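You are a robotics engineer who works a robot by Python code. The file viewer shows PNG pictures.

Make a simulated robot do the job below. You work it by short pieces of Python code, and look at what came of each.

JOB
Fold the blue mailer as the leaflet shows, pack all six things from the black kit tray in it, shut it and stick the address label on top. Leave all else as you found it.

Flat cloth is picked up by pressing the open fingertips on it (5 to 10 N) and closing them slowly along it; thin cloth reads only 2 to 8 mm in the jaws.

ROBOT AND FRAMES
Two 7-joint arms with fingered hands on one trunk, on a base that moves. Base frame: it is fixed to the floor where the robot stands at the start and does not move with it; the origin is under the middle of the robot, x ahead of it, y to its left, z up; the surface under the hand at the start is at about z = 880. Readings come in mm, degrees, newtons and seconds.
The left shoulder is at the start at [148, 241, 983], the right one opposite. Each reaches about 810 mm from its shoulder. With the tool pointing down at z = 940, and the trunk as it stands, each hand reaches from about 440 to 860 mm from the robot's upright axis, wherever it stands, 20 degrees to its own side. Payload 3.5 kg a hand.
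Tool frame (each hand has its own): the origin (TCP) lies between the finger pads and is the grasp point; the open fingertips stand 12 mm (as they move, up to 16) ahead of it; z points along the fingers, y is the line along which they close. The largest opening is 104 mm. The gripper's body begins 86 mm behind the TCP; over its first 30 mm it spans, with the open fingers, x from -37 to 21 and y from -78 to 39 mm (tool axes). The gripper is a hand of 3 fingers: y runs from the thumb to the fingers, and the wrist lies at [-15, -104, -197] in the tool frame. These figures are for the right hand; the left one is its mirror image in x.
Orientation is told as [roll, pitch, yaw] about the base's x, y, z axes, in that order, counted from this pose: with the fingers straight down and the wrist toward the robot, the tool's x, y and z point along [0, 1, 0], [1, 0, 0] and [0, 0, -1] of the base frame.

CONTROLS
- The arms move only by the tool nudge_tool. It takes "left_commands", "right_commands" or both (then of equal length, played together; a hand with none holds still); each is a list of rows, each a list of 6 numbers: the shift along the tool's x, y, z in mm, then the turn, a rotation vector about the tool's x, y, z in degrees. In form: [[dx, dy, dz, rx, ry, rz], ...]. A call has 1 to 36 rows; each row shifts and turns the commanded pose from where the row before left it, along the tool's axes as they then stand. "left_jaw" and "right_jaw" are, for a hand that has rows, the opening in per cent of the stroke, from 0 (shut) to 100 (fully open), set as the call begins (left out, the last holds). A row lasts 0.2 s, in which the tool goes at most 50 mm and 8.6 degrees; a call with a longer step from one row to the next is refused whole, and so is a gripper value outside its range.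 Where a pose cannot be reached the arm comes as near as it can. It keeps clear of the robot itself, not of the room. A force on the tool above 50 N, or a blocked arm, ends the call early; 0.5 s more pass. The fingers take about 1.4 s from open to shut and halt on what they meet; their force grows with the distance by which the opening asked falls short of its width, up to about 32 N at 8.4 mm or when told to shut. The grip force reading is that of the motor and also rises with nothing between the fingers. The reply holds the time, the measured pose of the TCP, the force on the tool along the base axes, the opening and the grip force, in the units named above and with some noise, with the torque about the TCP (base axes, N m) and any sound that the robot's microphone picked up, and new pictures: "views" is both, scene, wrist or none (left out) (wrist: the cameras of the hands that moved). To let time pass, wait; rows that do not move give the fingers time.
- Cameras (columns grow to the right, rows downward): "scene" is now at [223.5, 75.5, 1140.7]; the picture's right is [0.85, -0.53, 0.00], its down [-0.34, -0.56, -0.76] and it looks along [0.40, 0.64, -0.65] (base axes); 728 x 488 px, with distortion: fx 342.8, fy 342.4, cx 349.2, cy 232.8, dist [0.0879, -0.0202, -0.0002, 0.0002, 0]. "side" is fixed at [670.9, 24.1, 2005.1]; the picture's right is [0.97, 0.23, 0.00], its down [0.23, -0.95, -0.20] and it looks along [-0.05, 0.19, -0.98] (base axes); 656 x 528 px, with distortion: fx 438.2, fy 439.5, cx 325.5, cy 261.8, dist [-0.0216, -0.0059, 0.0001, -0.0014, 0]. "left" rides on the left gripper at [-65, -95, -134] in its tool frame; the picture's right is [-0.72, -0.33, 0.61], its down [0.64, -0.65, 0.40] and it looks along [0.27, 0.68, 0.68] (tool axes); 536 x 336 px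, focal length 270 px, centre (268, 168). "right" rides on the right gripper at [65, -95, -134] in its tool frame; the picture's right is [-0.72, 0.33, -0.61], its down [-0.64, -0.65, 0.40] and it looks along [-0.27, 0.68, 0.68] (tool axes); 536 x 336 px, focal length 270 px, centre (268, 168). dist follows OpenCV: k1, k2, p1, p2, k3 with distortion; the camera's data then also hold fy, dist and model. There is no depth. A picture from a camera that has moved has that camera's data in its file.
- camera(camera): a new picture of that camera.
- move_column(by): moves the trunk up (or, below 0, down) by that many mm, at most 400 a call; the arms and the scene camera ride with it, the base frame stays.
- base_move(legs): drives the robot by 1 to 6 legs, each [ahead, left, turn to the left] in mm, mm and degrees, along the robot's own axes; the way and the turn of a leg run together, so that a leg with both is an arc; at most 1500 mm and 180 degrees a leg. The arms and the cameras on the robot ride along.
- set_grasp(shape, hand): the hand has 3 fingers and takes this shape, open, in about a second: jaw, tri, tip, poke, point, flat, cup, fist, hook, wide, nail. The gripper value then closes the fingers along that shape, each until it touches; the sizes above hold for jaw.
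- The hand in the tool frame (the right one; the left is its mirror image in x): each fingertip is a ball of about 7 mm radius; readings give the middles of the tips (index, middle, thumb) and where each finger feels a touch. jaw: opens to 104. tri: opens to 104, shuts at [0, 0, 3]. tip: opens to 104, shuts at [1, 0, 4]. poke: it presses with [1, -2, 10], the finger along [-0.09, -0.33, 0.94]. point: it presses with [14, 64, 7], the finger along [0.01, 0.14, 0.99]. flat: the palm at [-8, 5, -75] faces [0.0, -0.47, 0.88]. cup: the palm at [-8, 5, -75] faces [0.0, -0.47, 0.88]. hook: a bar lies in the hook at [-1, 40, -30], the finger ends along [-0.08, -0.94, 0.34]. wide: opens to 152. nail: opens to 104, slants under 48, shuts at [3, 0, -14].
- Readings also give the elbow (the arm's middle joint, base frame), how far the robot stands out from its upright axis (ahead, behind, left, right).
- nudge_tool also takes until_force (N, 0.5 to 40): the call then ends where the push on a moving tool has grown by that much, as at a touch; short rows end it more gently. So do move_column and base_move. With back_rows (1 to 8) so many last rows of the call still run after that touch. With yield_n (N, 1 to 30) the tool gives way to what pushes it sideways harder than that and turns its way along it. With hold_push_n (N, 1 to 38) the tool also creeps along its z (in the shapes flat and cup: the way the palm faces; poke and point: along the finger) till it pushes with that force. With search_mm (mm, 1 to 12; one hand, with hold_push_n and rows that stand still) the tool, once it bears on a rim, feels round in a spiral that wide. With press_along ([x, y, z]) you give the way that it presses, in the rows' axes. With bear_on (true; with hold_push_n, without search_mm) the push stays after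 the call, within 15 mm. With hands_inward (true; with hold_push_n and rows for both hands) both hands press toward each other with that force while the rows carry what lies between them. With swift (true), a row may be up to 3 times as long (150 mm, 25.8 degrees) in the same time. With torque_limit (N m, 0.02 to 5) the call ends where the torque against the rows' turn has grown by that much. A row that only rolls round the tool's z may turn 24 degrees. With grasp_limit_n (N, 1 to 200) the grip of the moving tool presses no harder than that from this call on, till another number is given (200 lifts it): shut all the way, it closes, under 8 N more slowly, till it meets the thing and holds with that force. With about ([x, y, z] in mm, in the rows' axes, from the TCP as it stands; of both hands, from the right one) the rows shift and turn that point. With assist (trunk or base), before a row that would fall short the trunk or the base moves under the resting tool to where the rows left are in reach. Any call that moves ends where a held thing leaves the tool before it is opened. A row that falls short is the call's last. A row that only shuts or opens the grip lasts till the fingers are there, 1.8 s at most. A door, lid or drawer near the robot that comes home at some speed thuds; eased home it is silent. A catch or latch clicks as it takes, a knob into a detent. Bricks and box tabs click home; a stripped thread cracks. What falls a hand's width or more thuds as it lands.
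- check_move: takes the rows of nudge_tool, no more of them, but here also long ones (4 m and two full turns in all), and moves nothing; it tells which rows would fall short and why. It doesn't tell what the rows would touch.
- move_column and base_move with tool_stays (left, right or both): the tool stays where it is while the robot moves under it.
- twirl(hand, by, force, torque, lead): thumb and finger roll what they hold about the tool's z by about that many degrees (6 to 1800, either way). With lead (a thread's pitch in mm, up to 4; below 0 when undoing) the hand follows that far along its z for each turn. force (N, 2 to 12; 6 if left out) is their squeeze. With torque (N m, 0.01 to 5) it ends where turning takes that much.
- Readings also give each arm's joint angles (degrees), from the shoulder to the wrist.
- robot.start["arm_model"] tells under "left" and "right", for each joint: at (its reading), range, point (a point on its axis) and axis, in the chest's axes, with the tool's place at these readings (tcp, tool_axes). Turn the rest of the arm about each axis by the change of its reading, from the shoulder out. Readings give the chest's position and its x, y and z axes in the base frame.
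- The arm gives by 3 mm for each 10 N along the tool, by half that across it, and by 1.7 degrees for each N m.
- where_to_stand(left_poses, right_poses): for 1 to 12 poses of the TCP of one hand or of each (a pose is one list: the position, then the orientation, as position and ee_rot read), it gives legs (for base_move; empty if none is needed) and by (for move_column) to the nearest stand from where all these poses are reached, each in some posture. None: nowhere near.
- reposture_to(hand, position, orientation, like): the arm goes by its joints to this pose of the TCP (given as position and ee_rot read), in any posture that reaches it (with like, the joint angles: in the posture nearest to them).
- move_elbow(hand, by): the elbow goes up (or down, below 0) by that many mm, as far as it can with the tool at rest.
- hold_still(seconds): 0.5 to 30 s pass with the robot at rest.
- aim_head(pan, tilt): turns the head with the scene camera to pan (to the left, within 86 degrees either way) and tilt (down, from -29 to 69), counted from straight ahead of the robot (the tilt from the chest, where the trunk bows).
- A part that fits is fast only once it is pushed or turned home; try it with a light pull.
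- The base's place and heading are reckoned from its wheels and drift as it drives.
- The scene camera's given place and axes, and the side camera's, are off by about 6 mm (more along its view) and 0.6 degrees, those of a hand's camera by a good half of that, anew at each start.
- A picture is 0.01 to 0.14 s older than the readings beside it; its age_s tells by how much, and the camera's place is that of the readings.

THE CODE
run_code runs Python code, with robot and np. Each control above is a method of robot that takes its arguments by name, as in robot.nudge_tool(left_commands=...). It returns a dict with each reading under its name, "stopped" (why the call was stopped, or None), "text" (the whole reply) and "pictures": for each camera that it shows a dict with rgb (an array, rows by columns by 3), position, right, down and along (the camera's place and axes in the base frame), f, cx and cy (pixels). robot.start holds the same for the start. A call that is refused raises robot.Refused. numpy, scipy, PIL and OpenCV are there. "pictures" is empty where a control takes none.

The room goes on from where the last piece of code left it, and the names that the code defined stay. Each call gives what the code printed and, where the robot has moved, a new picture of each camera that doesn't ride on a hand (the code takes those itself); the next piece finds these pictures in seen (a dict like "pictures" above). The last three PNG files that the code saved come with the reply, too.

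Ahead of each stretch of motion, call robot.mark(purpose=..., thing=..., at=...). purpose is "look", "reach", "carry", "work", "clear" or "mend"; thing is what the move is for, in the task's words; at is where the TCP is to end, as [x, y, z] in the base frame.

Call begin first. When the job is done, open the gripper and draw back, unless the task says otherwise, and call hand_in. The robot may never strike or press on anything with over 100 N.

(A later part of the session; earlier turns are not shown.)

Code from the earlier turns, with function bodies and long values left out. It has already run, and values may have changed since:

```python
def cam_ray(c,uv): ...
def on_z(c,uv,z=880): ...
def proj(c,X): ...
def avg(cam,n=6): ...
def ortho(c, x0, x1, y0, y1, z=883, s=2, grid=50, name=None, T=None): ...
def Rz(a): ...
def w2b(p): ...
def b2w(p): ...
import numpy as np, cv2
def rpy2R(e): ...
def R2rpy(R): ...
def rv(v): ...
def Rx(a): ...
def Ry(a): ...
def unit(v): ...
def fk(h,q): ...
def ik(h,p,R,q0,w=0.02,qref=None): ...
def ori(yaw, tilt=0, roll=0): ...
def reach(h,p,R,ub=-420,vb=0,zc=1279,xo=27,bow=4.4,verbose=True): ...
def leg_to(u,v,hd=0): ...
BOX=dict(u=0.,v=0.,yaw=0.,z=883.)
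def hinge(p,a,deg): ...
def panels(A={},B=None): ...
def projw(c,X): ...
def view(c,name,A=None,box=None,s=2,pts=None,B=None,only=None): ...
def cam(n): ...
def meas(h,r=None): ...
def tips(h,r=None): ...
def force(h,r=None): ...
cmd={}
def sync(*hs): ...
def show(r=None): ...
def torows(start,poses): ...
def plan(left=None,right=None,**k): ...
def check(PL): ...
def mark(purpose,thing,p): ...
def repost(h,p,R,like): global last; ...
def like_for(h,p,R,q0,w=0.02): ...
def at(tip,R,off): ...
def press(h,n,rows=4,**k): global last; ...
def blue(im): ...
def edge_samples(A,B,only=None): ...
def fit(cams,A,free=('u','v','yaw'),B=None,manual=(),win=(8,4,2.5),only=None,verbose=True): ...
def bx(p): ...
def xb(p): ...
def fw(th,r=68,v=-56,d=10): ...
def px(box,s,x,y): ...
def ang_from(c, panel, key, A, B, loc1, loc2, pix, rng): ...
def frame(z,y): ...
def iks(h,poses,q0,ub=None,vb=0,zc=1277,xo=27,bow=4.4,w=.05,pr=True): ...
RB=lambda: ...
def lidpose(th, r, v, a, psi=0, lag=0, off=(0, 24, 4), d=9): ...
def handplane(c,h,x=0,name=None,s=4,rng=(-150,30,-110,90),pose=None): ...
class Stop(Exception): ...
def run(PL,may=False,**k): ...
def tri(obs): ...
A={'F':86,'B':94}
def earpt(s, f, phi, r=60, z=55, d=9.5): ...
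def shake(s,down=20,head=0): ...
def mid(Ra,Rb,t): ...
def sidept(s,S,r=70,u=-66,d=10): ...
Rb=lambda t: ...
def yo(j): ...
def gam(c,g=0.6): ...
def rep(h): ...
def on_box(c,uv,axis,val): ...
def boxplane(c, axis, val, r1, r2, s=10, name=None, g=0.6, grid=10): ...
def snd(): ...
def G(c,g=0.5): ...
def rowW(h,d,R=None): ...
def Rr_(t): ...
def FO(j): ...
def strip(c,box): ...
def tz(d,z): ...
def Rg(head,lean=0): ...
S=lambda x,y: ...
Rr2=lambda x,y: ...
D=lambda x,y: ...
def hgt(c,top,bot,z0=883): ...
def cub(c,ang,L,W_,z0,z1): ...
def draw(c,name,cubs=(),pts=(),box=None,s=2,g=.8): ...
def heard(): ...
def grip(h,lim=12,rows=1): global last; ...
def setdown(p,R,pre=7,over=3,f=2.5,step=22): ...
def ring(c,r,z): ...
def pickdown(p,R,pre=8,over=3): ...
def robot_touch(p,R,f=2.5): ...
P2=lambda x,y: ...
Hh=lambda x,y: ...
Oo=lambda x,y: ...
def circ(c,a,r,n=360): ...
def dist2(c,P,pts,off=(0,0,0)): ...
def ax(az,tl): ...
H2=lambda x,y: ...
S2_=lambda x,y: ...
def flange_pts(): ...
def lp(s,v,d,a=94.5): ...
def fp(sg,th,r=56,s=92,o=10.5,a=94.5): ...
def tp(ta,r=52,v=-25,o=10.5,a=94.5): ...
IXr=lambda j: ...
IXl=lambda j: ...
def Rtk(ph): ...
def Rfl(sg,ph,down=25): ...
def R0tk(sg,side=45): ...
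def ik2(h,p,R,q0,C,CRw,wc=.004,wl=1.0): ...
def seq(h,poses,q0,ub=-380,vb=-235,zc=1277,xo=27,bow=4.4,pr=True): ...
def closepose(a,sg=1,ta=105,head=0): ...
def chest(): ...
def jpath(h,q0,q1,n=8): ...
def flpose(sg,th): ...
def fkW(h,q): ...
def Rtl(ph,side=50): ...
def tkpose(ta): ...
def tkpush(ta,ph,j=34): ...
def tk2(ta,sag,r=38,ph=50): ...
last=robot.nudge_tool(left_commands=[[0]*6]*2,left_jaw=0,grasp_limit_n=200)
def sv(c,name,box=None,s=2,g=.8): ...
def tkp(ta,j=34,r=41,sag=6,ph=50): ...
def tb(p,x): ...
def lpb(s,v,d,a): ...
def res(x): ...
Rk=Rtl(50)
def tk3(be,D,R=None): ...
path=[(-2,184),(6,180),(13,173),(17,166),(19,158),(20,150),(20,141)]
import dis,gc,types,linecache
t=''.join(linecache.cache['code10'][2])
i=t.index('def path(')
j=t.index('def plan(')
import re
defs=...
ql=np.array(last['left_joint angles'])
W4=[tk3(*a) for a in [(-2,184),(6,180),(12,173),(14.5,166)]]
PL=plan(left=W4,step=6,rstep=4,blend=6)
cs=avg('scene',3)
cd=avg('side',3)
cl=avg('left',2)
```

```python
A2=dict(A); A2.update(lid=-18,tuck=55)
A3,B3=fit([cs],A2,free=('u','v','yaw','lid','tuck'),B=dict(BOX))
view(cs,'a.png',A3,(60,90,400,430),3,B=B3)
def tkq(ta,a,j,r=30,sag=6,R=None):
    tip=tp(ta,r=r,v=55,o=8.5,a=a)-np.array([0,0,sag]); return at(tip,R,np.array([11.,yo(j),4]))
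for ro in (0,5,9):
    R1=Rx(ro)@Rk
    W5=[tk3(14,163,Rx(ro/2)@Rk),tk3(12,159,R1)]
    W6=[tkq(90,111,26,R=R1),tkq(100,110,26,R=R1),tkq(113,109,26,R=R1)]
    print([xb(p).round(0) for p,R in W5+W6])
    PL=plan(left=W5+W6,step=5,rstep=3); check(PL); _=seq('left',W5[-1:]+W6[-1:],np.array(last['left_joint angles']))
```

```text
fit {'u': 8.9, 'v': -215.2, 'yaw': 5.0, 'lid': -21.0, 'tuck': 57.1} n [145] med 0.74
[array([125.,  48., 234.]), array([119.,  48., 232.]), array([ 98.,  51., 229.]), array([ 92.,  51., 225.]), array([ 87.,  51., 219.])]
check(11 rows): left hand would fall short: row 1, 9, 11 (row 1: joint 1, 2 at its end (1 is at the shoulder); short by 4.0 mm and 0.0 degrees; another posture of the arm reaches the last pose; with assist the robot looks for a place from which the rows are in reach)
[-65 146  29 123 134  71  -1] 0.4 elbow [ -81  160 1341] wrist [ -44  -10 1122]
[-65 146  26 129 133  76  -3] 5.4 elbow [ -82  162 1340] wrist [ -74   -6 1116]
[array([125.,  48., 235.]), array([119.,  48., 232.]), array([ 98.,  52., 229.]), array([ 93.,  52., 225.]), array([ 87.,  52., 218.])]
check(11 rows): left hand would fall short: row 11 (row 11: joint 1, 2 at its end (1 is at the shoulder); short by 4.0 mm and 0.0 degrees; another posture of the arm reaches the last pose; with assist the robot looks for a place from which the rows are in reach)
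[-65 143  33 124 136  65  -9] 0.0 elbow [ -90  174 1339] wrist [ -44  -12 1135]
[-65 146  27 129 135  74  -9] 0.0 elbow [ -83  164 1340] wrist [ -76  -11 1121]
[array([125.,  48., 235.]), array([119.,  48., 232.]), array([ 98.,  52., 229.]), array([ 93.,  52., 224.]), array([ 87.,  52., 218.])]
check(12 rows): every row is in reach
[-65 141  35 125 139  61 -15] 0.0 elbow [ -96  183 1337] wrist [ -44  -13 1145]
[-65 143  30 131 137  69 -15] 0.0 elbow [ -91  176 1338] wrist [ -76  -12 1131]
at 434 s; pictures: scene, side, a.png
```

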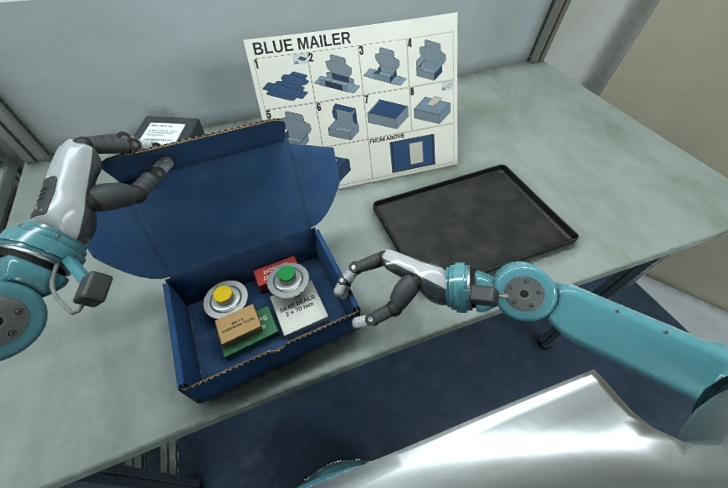

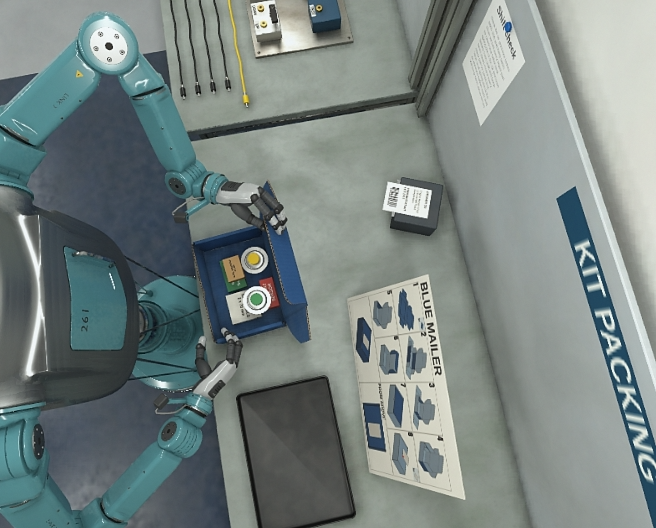

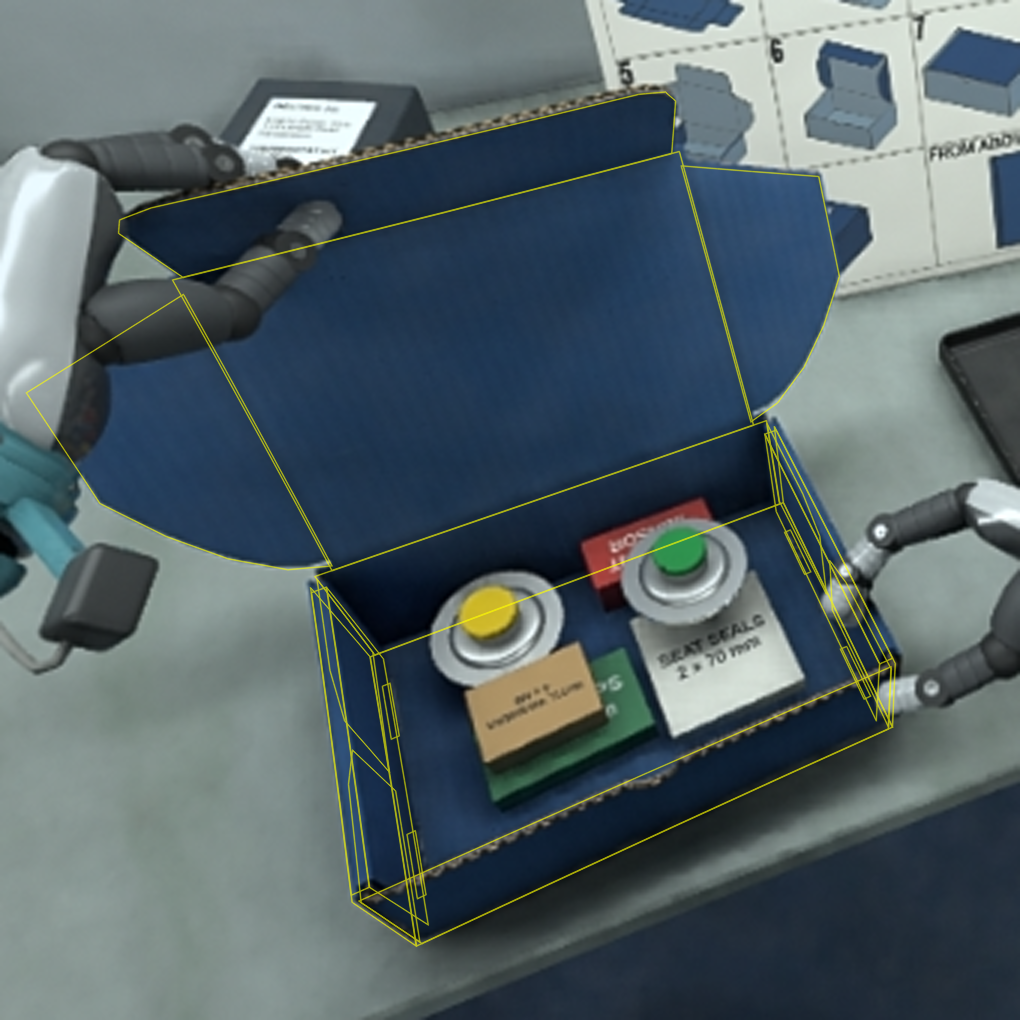

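```python
BOX.update(u=9.5,v=-215.4,yaw=5.0)
R1=Rx(9)@Rk
W5=[tk3(14,163,Rx(4.5)@Rk),tk3(13,159,R1)]
PL=plan(left=W5,step=3,rstep=2); check(PL)
mark('work','tuck flap of the lid',W5[-1][0])
r=run(PL,lj=0,grasp_limit_n=12); cmd['left']=W5[-1]
print(xb(meas('left')[0]),last['left_moment'])
cs=avg('scene',3); cl=avg('left',2)
A2=dict(A); A2.update(lid=-22,tuck=78)
A3,B3=fit([cs],A2,free=('lid','tuck'),B=dict(BOX))
view(cs,'a.png',A3,(60,90,400,430),3,B=B3,only=['lid','tuck']); sv(cl,'c.png',s=2)
```

```text
check(6 rows): every row is in reach
t 436.1 stopped: None
  l [ 128.  -154.4 1123.7] rpy [-37.7 -46.8  -3.6] F [ 2.   3.4 11.8] w 0.7 g 11.9 q [-67, 143, 35, 123, 137, 63, -13] tips [[133, -164, 1130], [144, -149, 1121], [122, -158, 1120]]
  r [ -57.1 -336.3  974.7] rpy [65.2 -0.7  7.4] F [-1.   0.6 10.7] w 36.3 g 0.1 q [-12, 47, -19, 124, 83, -26, 22] tips [[-33, -327, 979], [-32, -334, 963], [-84, -338, 973]]
  > left_touch: [[-7.3, 4.1, 6.4], [12.8, 4.2, 6.8], [-4.1, 0.4, -0.4]]
  > right_touch: [-, [-14.3, 33.6, -1.8], -]
  > left joints allow a turn about the tool's z of: [250.0, -20.0]
[123.35226275  50.43217482 240.2       ] [0.03, -0.16, 0.01]
fit {'lid': -25.8, 'tuck': 86.1} n [173] med 0.75
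at 436 s; pictures: scene, side, a.png, c.png
```

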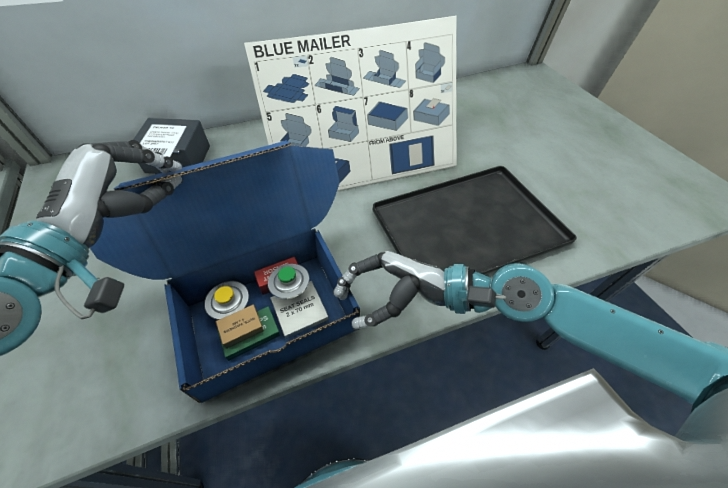

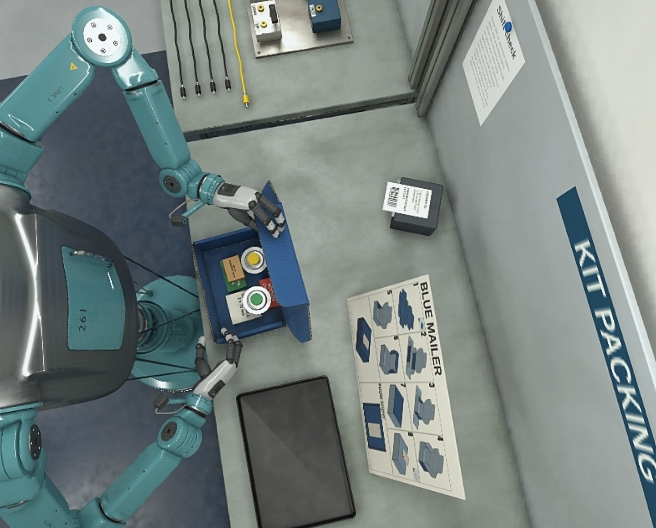

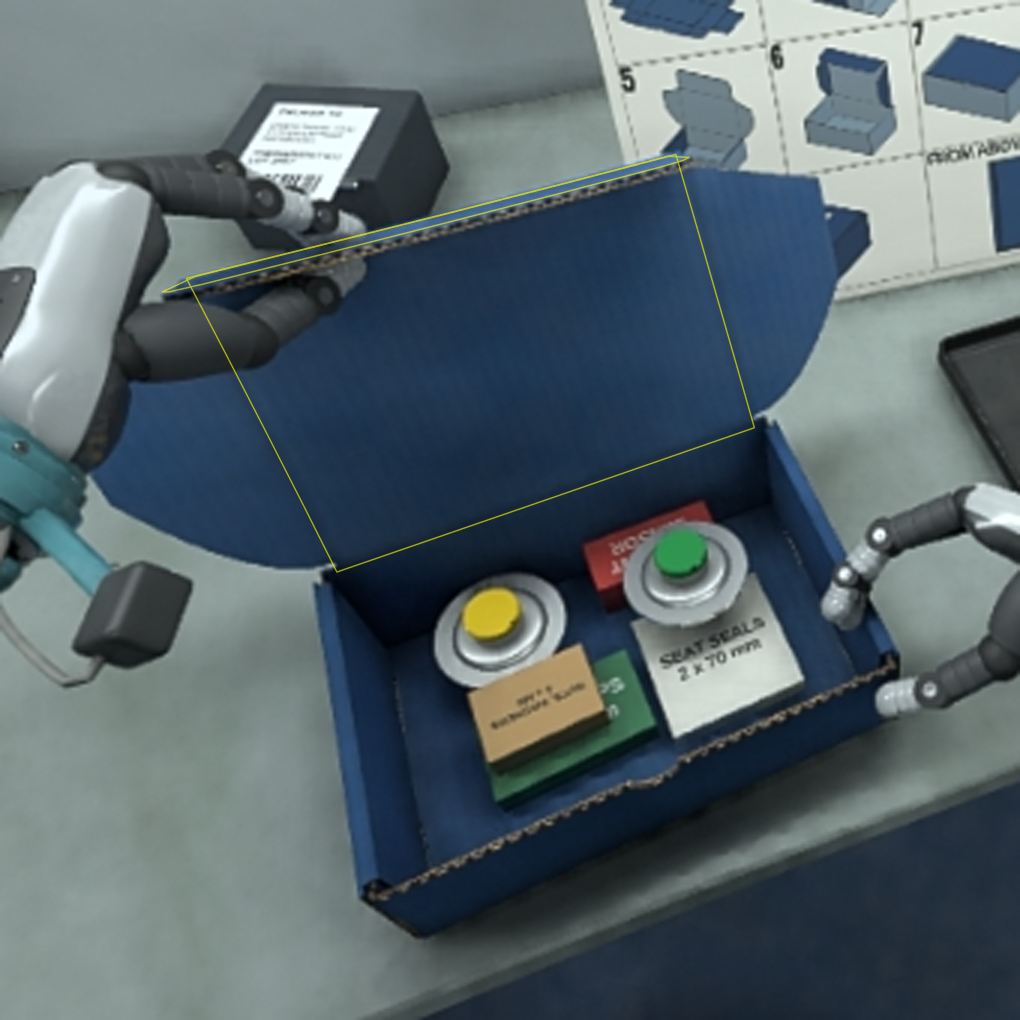

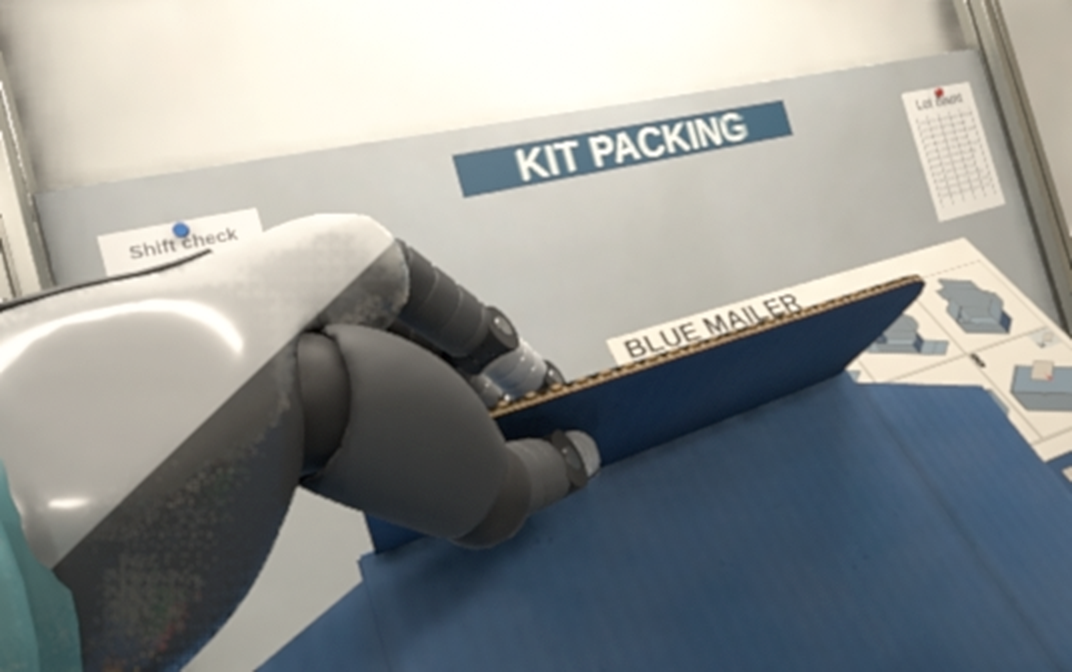

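```python
def tkq(ta,a,j,r=34,sag=6,R=None,o=5):
    tip=tp(ta,r=r,v=54.5,o=o,a=a)-np.array([0,0,sag]); return at(tip,R,np.array([11.,yo(j),4]))
W6=[tkq(88,117,26,R=R1),tkq(100,114,26,R=R1),tkq(113,111,26,R=R1)]
print(xb(cmd['left'][0]).round(1),[xb(p).round(0) for p,R in W6])
PL=plan(left=W6,step=8,rstep=3,blend=4,ease=False); 
if check(PL):
    mark('work','tuck flap of the lid',W6[-1][0])
    r=run(PL,lj=26); cmd['left']=W6[-1]
    print(xb(meas('left')[0]),last['left_moment'])
    cs=avg('scene',3); cl=avg('left',2)
    A2=dict(A); A2.update(lid=-16,tuck=108)
    A3,B3=fit([cs],A2,free=('lid','tuck'),B=dict(BOX))
    view(cs,'a.png',A3,(60,90,400,430),3,B=B3,only=['lid','tuck']); sv(cl,'c.png',s=2)
```

```text
[121.8  48.1 231.6] [array([111.,  52., 224.]), array([ 99.,  52., 220.]), array([ 89.,  52., 214.])]
check(5 rows): left hand would fall short: row 5 (row 5: joint 1, 2 at its end (1 is at the shoulder); short by 9.0 mm and 0.0 degrees; another posture of the arm reaches the last pose; with assist the robot looks for a place from which the rows are in reach)
at 436 s; pictures: scene, side
```

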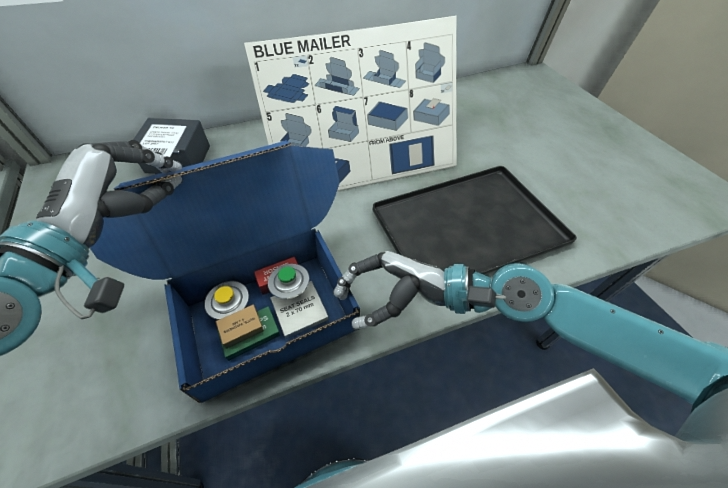

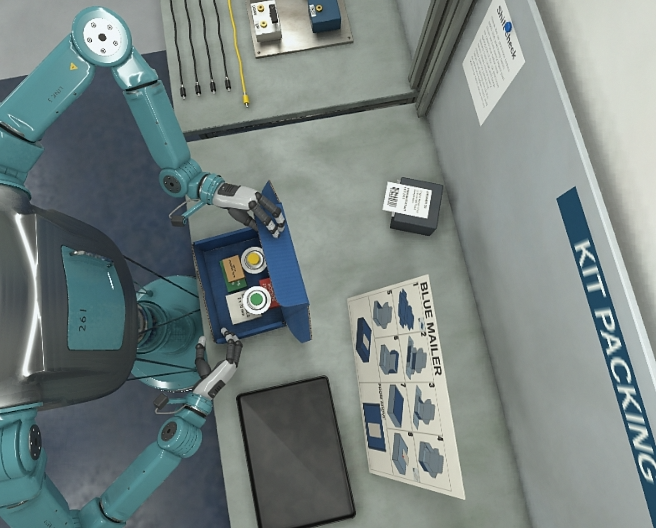

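```python
W6=[tkq(88,117,26,R=Rx(11)@Rk),tkq(100,114,26,R=Rx(13)@Rk),tkq(113,111,26,R=Rx(15)@Rk)]
PL=plan(left=W6,step=8,rstep=3,blend=4,ease=False); 
if check(PL):
    mark('work','tuck flap of the lid',W6[-1][0])
    r=run(PL,lj=26); cmd['left']=W6[-1]
    print(xb(meas('left')[0]),last['left_moment'])
    cs=avg('scene',3); cl=avg('left',2)
    A2=dict(A); A2.update(lid=-16,tuck=108)
    A3,B3=fit([cs],A2,free=('lid','tuck'),B=dict(BOX))
    view(cs,'a.png',A3,(60,90,400,430),3,B=B3,only=['lid','tuck']); sv(cl,'c.png',s=2)
```

```text
check(5 rows): every row is in reach
t 437.6 stopped: None
  l [  96.9 -156.  1104.6] rpy [-29.3 -46.4  -9.7] F [ 2.   1.9 12.8] w 36.9 g 0.0 q [-66, 146, 30, 129, 140, 69, -20] tips [[112, -165, 1122], [124, -154, 1121], [85, -155, 1088]]
  r [ -57.2 -336.   975.1] rpy [65.2 -0.9  7.6] F [-1.2  2.2 10.2] w 37.0 g 0.1 q [-12, 47, -20, 124, 84, -26, 21] tips [[-33, -326, 980], [-32, -334, 963], [-84, -338, 974]]
  > left_touch: [[-4.0, 19.6, 5.7], [13.5, 28.5, 11.4], -]
  > right_touch: [-, [-15.5, 33.6, -1.9], -]
  > left joints allow a turn about the tool's z of: [200.0, -10.0]
[ 92.19388226  51.51167711 221.1       ] [0.16, -0.31, 0.02]
fit {'lid': -16.6, 'tuck': 108.0} n [162] med 0.73
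at 438 s; pictures: scene, side, a.png, c.png
```

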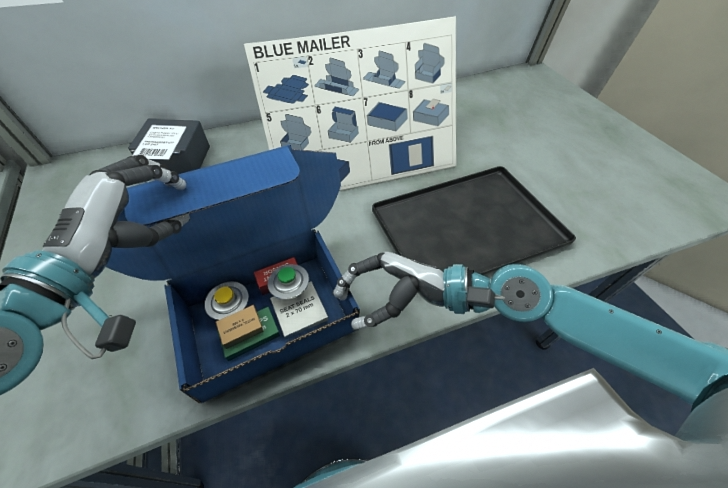

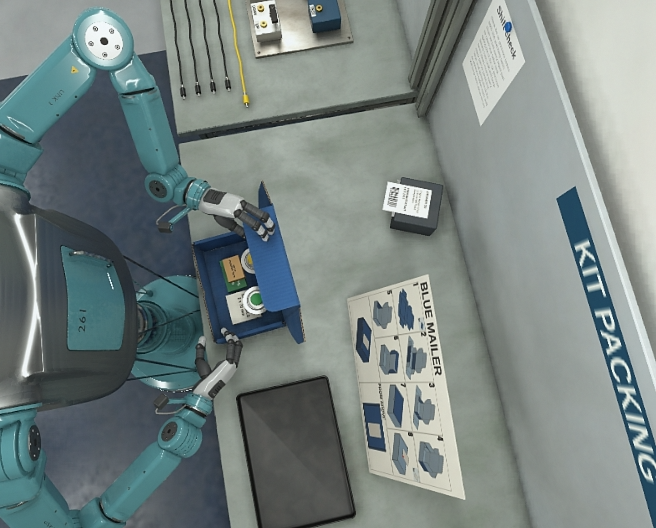

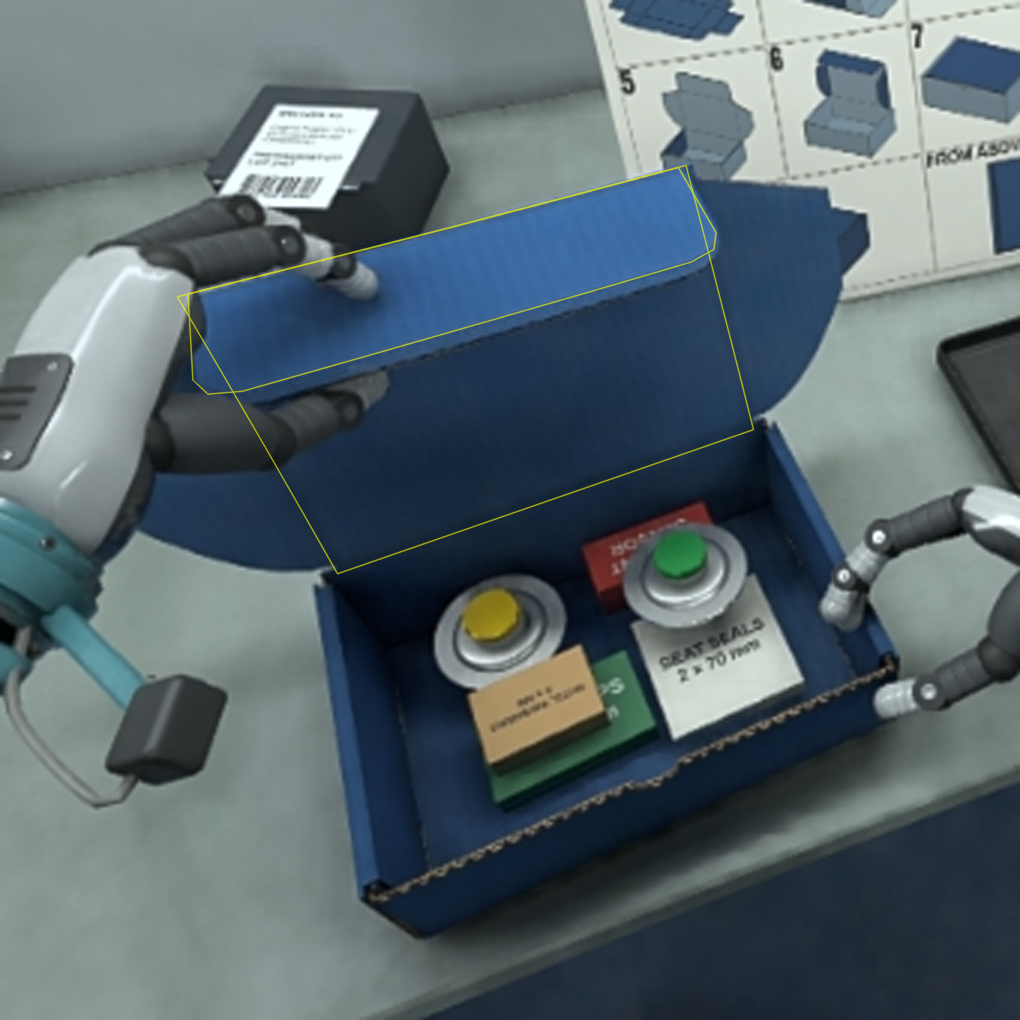

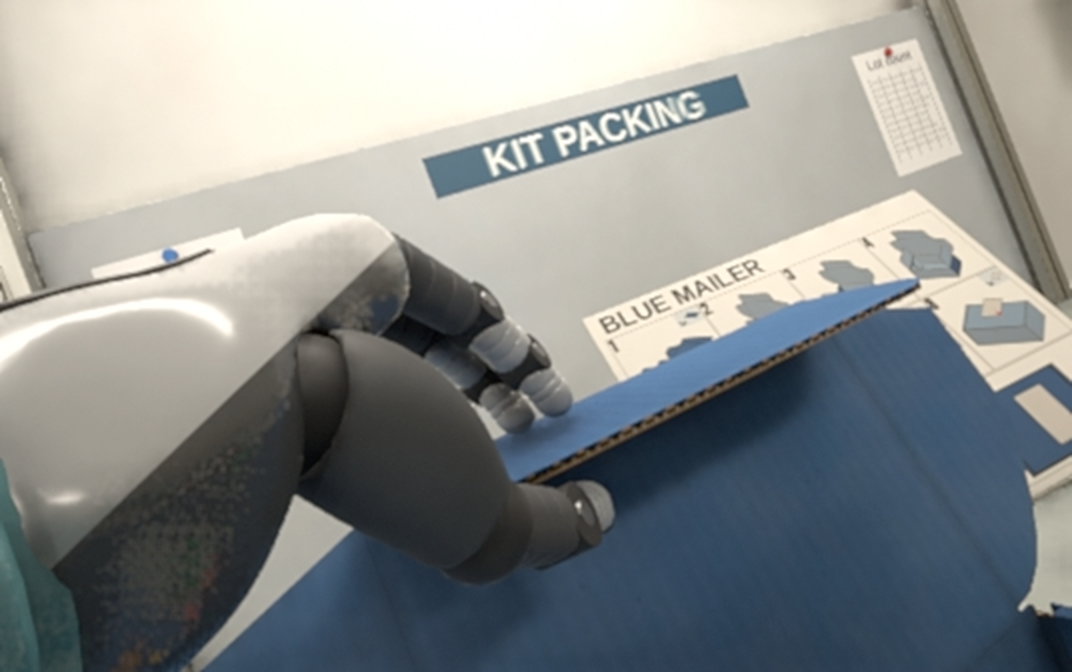

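```python
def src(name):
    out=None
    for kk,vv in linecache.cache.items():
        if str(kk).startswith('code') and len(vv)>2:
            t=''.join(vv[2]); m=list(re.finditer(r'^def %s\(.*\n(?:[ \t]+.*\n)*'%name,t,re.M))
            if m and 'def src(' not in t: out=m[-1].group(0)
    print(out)
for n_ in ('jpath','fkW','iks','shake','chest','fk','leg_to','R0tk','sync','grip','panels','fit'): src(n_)
def flp(sg,th,ph,a=88,r=54,s=98,dn=25):
    R=RB()@Ry(a-90)@Rz(sg*ph)@shake(sg,dn); return (fp(sg,th,r=r,s=s,o=1.5,a=a)-R[:,2]*3.5,R)
print(flp(1,0,0)[1].round(2),flp(1,40,40)[1].round(2),flp(-1,40,40)[1].round(2))
```

```text
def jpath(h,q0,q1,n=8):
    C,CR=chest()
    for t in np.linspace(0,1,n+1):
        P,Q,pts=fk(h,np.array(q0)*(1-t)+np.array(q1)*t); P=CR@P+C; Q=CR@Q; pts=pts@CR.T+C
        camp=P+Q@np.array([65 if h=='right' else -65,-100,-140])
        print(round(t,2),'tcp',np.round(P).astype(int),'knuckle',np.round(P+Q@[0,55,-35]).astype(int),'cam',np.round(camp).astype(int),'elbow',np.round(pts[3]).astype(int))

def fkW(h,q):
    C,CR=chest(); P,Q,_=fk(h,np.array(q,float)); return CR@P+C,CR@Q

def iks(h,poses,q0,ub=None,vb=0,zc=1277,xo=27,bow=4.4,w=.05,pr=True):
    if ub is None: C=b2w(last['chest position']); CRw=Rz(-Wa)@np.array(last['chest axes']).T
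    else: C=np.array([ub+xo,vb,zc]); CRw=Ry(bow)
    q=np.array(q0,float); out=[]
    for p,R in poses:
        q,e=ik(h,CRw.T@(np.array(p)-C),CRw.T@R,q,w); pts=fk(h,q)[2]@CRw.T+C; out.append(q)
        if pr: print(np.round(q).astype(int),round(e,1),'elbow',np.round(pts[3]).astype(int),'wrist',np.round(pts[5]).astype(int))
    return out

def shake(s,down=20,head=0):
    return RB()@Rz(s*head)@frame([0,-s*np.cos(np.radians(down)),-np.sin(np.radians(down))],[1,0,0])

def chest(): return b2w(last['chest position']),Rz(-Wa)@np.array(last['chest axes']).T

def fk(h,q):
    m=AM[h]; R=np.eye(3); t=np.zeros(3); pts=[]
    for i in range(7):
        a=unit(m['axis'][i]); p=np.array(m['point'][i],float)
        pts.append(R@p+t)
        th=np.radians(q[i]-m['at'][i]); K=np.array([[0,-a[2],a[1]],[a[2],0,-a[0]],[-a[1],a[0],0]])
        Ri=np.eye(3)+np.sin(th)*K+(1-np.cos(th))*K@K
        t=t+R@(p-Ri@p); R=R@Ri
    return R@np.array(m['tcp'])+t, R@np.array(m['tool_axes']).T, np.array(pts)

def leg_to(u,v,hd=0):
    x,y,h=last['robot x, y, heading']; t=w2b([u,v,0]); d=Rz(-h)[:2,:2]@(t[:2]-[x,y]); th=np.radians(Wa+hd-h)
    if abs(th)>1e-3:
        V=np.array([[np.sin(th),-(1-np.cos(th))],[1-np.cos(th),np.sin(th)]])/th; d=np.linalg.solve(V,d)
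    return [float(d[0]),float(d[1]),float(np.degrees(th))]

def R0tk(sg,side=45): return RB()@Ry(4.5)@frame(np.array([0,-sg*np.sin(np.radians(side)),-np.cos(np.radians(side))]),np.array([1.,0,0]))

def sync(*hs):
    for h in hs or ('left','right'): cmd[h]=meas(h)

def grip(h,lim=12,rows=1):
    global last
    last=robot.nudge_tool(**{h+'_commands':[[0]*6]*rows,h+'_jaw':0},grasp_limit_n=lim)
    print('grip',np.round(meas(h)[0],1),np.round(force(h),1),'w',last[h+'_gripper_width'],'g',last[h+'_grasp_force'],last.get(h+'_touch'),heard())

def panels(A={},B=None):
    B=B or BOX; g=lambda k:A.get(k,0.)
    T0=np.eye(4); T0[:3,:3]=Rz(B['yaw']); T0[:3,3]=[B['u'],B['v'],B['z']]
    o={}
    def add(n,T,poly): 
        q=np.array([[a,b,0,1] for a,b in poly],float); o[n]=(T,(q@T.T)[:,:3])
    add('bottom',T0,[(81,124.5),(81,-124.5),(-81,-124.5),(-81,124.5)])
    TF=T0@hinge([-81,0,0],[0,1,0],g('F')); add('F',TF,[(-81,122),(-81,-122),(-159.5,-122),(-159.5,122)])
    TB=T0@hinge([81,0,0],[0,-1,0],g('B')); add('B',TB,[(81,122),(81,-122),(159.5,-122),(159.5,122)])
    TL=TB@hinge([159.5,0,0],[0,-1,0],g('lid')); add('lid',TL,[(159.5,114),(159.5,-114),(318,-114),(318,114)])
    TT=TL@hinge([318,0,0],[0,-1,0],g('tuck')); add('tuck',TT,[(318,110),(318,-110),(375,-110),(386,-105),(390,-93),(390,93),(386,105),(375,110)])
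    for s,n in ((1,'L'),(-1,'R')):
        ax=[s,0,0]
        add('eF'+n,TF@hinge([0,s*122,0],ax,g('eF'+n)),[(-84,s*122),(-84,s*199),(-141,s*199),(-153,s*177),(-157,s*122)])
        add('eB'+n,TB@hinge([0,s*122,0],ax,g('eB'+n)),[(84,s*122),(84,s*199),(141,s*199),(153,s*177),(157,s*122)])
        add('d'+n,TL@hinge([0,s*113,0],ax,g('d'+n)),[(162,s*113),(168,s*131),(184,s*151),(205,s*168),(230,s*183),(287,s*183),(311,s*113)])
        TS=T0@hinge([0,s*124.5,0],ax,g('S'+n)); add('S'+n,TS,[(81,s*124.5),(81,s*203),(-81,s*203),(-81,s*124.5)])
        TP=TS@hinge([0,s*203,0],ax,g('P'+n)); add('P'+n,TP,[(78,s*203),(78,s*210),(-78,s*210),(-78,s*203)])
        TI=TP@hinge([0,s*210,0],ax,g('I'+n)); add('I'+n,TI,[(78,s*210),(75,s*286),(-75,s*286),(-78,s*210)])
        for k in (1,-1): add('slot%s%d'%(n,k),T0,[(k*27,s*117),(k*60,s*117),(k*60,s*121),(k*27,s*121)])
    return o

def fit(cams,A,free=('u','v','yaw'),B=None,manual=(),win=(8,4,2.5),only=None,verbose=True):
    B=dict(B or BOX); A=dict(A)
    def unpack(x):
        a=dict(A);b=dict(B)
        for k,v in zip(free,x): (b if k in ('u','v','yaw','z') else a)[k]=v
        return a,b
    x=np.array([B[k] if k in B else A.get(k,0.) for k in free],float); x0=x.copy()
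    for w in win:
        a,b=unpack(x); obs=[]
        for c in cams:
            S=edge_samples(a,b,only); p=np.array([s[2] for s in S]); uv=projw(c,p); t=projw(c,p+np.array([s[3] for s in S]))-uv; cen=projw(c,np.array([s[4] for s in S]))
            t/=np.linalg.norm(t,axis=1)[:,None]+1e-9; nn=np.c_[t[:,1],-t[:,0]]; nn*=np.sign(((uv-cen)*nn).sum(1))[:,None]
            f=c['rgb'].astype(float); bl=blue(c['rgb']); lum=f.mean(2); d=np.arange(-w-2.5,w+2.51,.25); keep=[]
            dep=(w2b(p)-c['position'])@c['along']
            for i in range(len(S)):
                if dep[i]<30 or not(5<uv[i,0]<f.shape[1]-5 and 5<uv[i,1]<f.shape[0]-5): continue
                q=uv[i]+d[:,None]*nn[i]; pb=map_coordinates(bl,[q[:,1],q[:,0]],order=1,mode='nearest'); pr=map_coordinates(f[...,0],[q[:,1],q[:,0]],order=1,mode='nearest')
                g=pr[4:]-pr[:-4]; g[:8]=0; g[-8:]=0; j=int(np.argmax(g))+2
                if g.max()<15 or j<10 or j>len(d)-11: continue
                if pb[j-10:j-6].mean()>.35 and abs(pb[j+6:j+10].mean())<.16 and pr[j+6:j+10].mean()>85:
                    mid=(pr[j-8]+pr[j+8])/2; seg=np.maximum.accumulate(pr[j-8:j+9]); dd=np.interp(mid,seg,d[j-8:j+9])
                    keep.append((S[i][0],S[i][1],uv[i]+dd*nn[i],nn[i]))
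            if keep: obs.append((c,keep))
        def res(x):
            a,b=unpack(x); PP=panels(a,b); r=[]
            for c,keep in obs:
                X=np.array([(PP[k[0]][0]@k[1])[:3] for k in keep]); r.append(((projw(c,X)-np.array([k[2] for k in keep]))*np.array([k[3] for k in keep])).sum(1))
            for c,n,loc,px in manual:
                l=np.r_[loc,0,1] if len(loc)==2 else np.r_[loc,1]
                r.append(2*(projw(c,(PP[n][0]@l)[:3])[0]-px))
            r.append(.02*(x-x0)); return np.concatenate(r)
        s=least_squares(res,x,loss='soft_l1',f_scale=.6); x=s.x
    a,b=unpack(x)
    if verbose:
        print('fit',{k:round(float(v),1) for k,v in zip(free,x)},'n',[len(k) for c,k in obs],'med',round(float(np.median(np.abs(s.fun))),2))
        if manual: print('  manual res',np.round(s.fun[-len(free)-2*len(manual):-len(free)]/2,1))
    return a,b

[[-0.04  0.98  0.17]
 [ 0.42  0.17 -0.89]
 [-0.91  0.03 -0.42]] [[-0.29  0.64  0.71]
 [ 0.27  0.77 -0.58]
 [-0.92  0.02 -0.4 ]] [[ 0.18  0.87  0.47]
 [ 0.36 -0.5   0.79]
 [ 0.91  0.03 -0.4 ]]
at 438 s; pictures: none, as the robot has not moved
```

```python
def Rf(sg,ph,a=88,dn=25): return RB()@Ry(a-90)@Rz(sg*ph)@RB().T@shake(sg,dn)
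def flp(sg,th,ph,a=88,r=54,s=98,dn=25):
    R=Rf(sg,ph,a,dn); return (fp(sg,th,r=r,s=s,o=1.5,a=a)-R[:,2]*3.5,R)
def flq(sg,th,ph,j=40,a=88,r=54,s=98,dn=25):
    R=Rf(sg,ph,a,dn); return at(fp(sg,th,r=r,s=s,o=6,a=a),R,[sg*2.5,yo(j),4])
for ub in (-380,-480):
  for dn in (25,10):
    print('ub',ub,'dn',dn)
    for h,sg in (('left',1),('right',-1)):
        seq(h,[flp(sg,0,0,dn=dn),flp(sg,25,25,dn=dn),flp(sg,45,40,dn=dn),flp(sg,70,50,dn=dn),flq(sg,125,30,dn=dn)],[6,55,-13,123,60,-30,69],ub=ub)
print(chest()[0])
```

```text
ub -380 dn 25
[  5  48  -6 117  83 -39  40] 0.0 elbow [-301  229 1074] wrist [ -41  137 1125]
[-10  25   3 138  30 -48  72] 0.0 elbow [-372  133 1003] wrist [-128   63 1122]
[-10  33 -18 143 -15 -53 115] 7.0 elbow [-371  164 1020] wrist [-162    2 1111]
[ -9  22 -31 143 -39 -65 120] 9.8 elbow [-373  105  992] wrist [-181  -63 1107]
[  0  36 -38 143 -23 -56 120] 11.2 elbow [-331  167 1019] wrist [-174  -48 1107]
[ 22  40 -16 106  86 -48  31] 0.0 elbow [-236 -662 1057] wrist [  21 -571 1125]
[  3  27  -7 129  37 -48  68] 0.0 elbow [-313 -609 1004] wrist [ -78 -513 1121]
[ -3  20 -15 138   3 -53  89] 0.0 elbow [-345 -570  988] wrist [-125 -458 1120]
[ -5  15 -26 141 -22 -60 102] 0.0 elbow [-355 -539  980] wrist [-153 -404 1119]
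[  0  23 -30 141  -2 -55  94] 0.0 elbow [-330 -581  991] wrist [-147 -413 1122]
ub -380 dn 10
[  2  30   5 109  96 -48  23] 0.0 elbow [-314  161 1016] wrist [ -41  149 1074]
[-15  18   6 131  49 -30  56] 0.0 elbow [-401  102  996] wrist [-132   73 1070]
[-22   9  -4 138   2 -27  88] 0.0 elbow [-439   51  995] wrist [-172    8 1069]
[-24   6 -17 139 -40 -32 118] 0.0 elbow [-451   27  997] wrist [-192  -51 1068]
[-19  18 -20 139 -15 -29 105] 0.0 elbow [-424   88  999] wrist [-185  -37 1071]
[ 16  28  -6  98  97 -53  19] 0.0 elbow [-250 -613 1019] wrist [  23 -583 1073]
[ -3  22  -4 123  56 -32  53] 0.0 elbow [-342 -587  994] wrist [ -80 -525 1070]
[-12  13  -9 132  12 -29  82] 0.0 elbow [-388 -538  984] wrist [-130 -467 1069]
[-16   8 -19 135 -25 -32 107] 0.0 elbow [-410 -507  984] wrist [-160 -413 1068]
[ -9  21 -25 134  -1 -29  97] 0.0 elbow [-375 -571  991] wrist [-151 -425 1071]
ub -480 dn 25
[ 28  38 -14  93  84 -47  30] 0.0 elbow [-310  184 1064] wrist [ -41  137 1125]
[ 11  25  -5 119  31 -48  71] 0.0 elbow [-374  128 1005] wrist [-128   63 1122]
[  7  18 -12 127  -1 -55  93] 0.0 elbow [-394   91  987] wrist [-165    0 1120]
[  6  12 -22 129 -23 -63 106] 0.0 elbow [-396   60  980] wrist [-184  -58 1119]
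[ 10  20 -25 129  -3 -56  97] 0.0 elbow [-380   97  992] wrist [-179  -48 1122]
[ 40  28 -20  78  88 -54  18] 0.0 elbow [-252 -609 1073] wrist [  20 -571 1125]
[ 22  25 -14 108  42 -45  63] 0.0 elbow [-325 -596 1020] wrist [ -78 -513 1121]
[ 15  19 -17 119   9 -51  88] 0.0 elbow [-353 -565  997] wrist [-125 -458 1120]
[ 13  14 -25 123 -13 -59 103] 0.0 elbow [-362 -536  987] wrist [-153 -404 1119]
[ 18  22 -29 122   8 -51  93] 0.0 elbow [-343 -574 1003] wrist [-147 -413 1122]
ub -480 dn 10
[ 24  26  -2  86  95 -51  17] 0.0 elbow [-317  137 1029] wrist [ -41  149 1074]
[  5  19  -1 113  48 -31  57] 0.0 elbow [-399  103  991] wrist [-132   73 1070]
[ -1  10  -6 122   3 -31  91] 0.0 elbow [-432   56  977] wrist [-172    8 1069]
[ -3   6 -16 124 -31 -37 116] 0.0 elbow [-443   30  974] wrist [-192  -51 1068]
[  1  17 -20 124  -5 -32 102] 0.0 elbow [-422   82  982] wrist [-185  -37 1071]
[ 37  20  -9  69  98 -59   8] 0.0 elbow [-256 -576 1051] wrist [  23 -583 1073]
[ 16  21 -10 102  61 -31  48] 0.0 elbow [-346 -581 1005] wrist [ -80 -525 1070]
[  8  13 -11 113  16 -30  82] 0.0 elbow [-387 -536  982] wrist [-130 -467 1069]
[  4   7 -18 118 -18 -34 107] 0.0 elbow [-407 -505  975] wrist [-160 -413 1068]
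[ 10  19 -25 117   9 -29  95] 0.0 elbow [-380 -564  991] wrist [-151 -425 1071]
[-356.43813681 -233.63162163 1291.1       ]
at 438 s; pictures: none, as the robot has not moved
```

```python
def Rf(sg,ph,a=88,dn=12): return RB()@Ry(a-90)@Rz(sg*ph)@RB().T@shake(sg,dn)
def flp(sg,th,ph,a=88,r=54,s=98,dn=12):
    R=Rf(sg,ph,a,dn); return (fp(sg,th,r=r,s=s,o=1.5,a=a)-R[:,2]*3.5,R)
def flq(sg,th,ph,j=40,a=88,r=54,s=98,dn=12):
    R=Rf(sg,ph,a,dn); return at(fp(sg,th,r=r,s=s,o=6,a=a),R,[sg*2.5,yo(j),4])
def back(P,d): return (P[0]-P[1][:,2]*d,P[1])
pm,Rm=meas('left'); Rc=cmd['left'][1]
P1=pm+RB()@np.array([-18,22,24.]); P2=P1+RB()@np.array([-22,52,8.]); P3=P2+RB()@np.array([0,75,25.])
WL=[(P1,Rc),(P2,Rc),(P3,Rx(5)@Rtl(30))]
C,CR=chest(); q=np.array(last['left_joint angles'])
for p,R in WL: q,e=ik2('left',p,R,q,C,CR); print(q.round(),round(e,1))
PG=back(flp(1,0,0),75); q1,e=ik2('left',*PG,np.array([2,30,5,109,96,-48,23.]),C,CR); print(q1.round(),e,PG[0])
jpath('left',q,q1,10)
print(bx([88,183,175]),bx([88,113,235]))
```

```text
[-62. 135.  31. 136. 141.  61. -26.] 0.0
[-51. 124.  19. 141. 131.  55. -23.] 0.0
[-12. 114. -11. 138. 127.  26.   8.] 0.0
[  3.  31.  16. 102. 101. -60.  17.] 0.0009032797865801224 [  74.09325412   34.96698165 1073.56178637]
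0.0 tcp [  44  -11 1162] knuckle [  82   15 1208] cam [-112   34 1249] elbow [-280  284 1397]
0.1 tcp [  53   -8 1166] knuckle [  91   19 1211] cam [-101   45 1252] elbow [-293  298 1360]
0.2 tcp [  61   -2 1170] knuckle [ 100   27 1213] cam [ -92   57 1253] elbow [-304  306 1321]
0.3 tcp [  68    6 1170] knuckle [ 108   37 1212] cam [ -83   71 1253] elbow [-313  309 1280]
0.4 tcp [  75   17 1168] knuckle [ 116   49 1207] cam [ -74   86 1250] elbow [-320  305 1239]
0.5 tcp [  80   28 1161] knuckle [ 122   62 1198] cam [ -67  101 1244] elbow [-325  296 1199]
0.6 tcp [  83   38 1151] knuckle [ 127   74 1184] cam [ -60  116 1235] elbow [-327  280 1160]
0.7 tcp [  85   45 1136] knuckle [ 130   83 1164] cam [ -54  129 1222] elbow [-328  260 1123]
0.8 tcp [  84   48 1117] knuckle [ 131   87 1140] cam [ -49  140 1206] elbow [-326  234 1090]
0.9 tcp [  80   45 1096] knuckle [ 129   85 1112] cam [ -44  147 1186] elbow [-322  204 1060]
1.0 tcp [  74   35 1074] knuckle [ 126   74 1083] cam [ -39  149 1163] elbow [-316  170 1035]
[  81.21563251  -25.42666489 1058.5       ] [  87.3165345   -95.16029375 1118.5       ]
at 438 s; pictures: none, as the robot has not moved
```

```python
P3=P2+RB()@np.array([0,85,20.])
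WL=[(P1,Rc),(P2,Rc),(P3,Rx(5)@Rtl(30))]
PGr=back(flp(-1,0,0),58); pr_,Rr_=cmd['right']
WR=[(pr_+[0,-6,38],Rr_),(np.array([35,-437,1052.]),Rf(-1,-2,dn=18)),PGr]
Lr=path(cmd['left'],WL,step=16,rstep=5,blend=10); Rr=path(cmd['right'],WR,n=len(Lr)-4,step=25,blend=15)
PL={'left':Lr,'right':[cmd['right']]*4+Rr}
if check(PL):
    mark('clear','tuck flap of the lid',P3)
    r=run(PL,lj=45,rj=40,grasp_limit_n=200)
    q=np.array(last['left_joint angles']); PG=back(flp(1,0,0),62); C,CR=chest()
    q1,e=ik2('left',*PG,np.array([2,30,5,109,96,-48,23.]),C,CR); print(q1.round(),e); jpath('left',q,q1,6)
    cs=avg('scene',3); cd=avg('side',3)
    A2=dict(A); A2.update(lid=5,tuck=68)
    A3,B3=fit([cs],A2,free=('u','v','yaw','lid','tuck'),B=dict(BOX),win=(12,8,4,2.5))
    view(cs,'a.png',A3,(60,90,400,430),3,B=B3,only=['lid','tuck','dL','dR','F'])
```

```text
check(14 rows): every row is in reach
t 442.7 stopped: None
  l [ 4.4000e+01 -1.0000e+00  1.1554e+03] rpy [-44.8 -25.9   2.9] F [-0.4 -0.5  0.3] w 46.3 g 0.0 q [-7, 108, -14, 136, 127, 21, 3] tips [[71, -6, 1170], [76, 6, 1159], [17, -5, 1140]]
  r [ 117.7 -434.8 1070.1] rpy [77.8 -2.   5.2] F [ 0.1 -0.   0.3] w 41.0 g 0.0 q [19, 42, -12, 92, 115, -50, 9] tips [[145, -427, 1076], [146, -430, 1060], [89, -434, 1069]]
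  > left joints allow a turn about the tool's z of: [10.0, -30.0]
  > right joints allow a turn about the tool's z of: [140.0, -80.0]
[  3.  31.  14. 103. 100. -58.  18.] 0.0008126890042472198
0.0 tcp [  45   -3 1155] knuckle [  82   24 1201] cam [-111   42 1242] elbow [-296  295 1370]
0.17 tcp [  57   -5 1161] knuckle [  96   24 1204] cam [ -95   56 1244] elbow [-308  307 1307]
0.33 tcp [  68    2 1161] knuckle [ 109   33 1201] cam [ -81   74 1242] elbow [-317  304 1243]
0.5 tcp [  77   14 1153] knuckle [ 120   48 1189] cam [ -67   94 1234] elbow [-322  288 1181]
0.67 tcp [  82   25 1135] knuckle [ 128   62 1164] cam [ -56  113 1218] elbow [-324  258 1123]
0.83 tcp [  82   30 1106] knuckle [ 131   69 1127] cam [ -46  129 1194] elbow [-322  217 1073]
1.0 tcp [  75   22 1071] knuckle [ 127   61 1080] cam [ -38  136 1160] elbow [-317  166 1034]
fit {'u': 7.0, 'v': -217.1, 'yaw': 5.5, 'lid': -7.4, 'tuck': 72.9} n [223] med 0.84
at 443 s; pictures: scene, side, a.png
```

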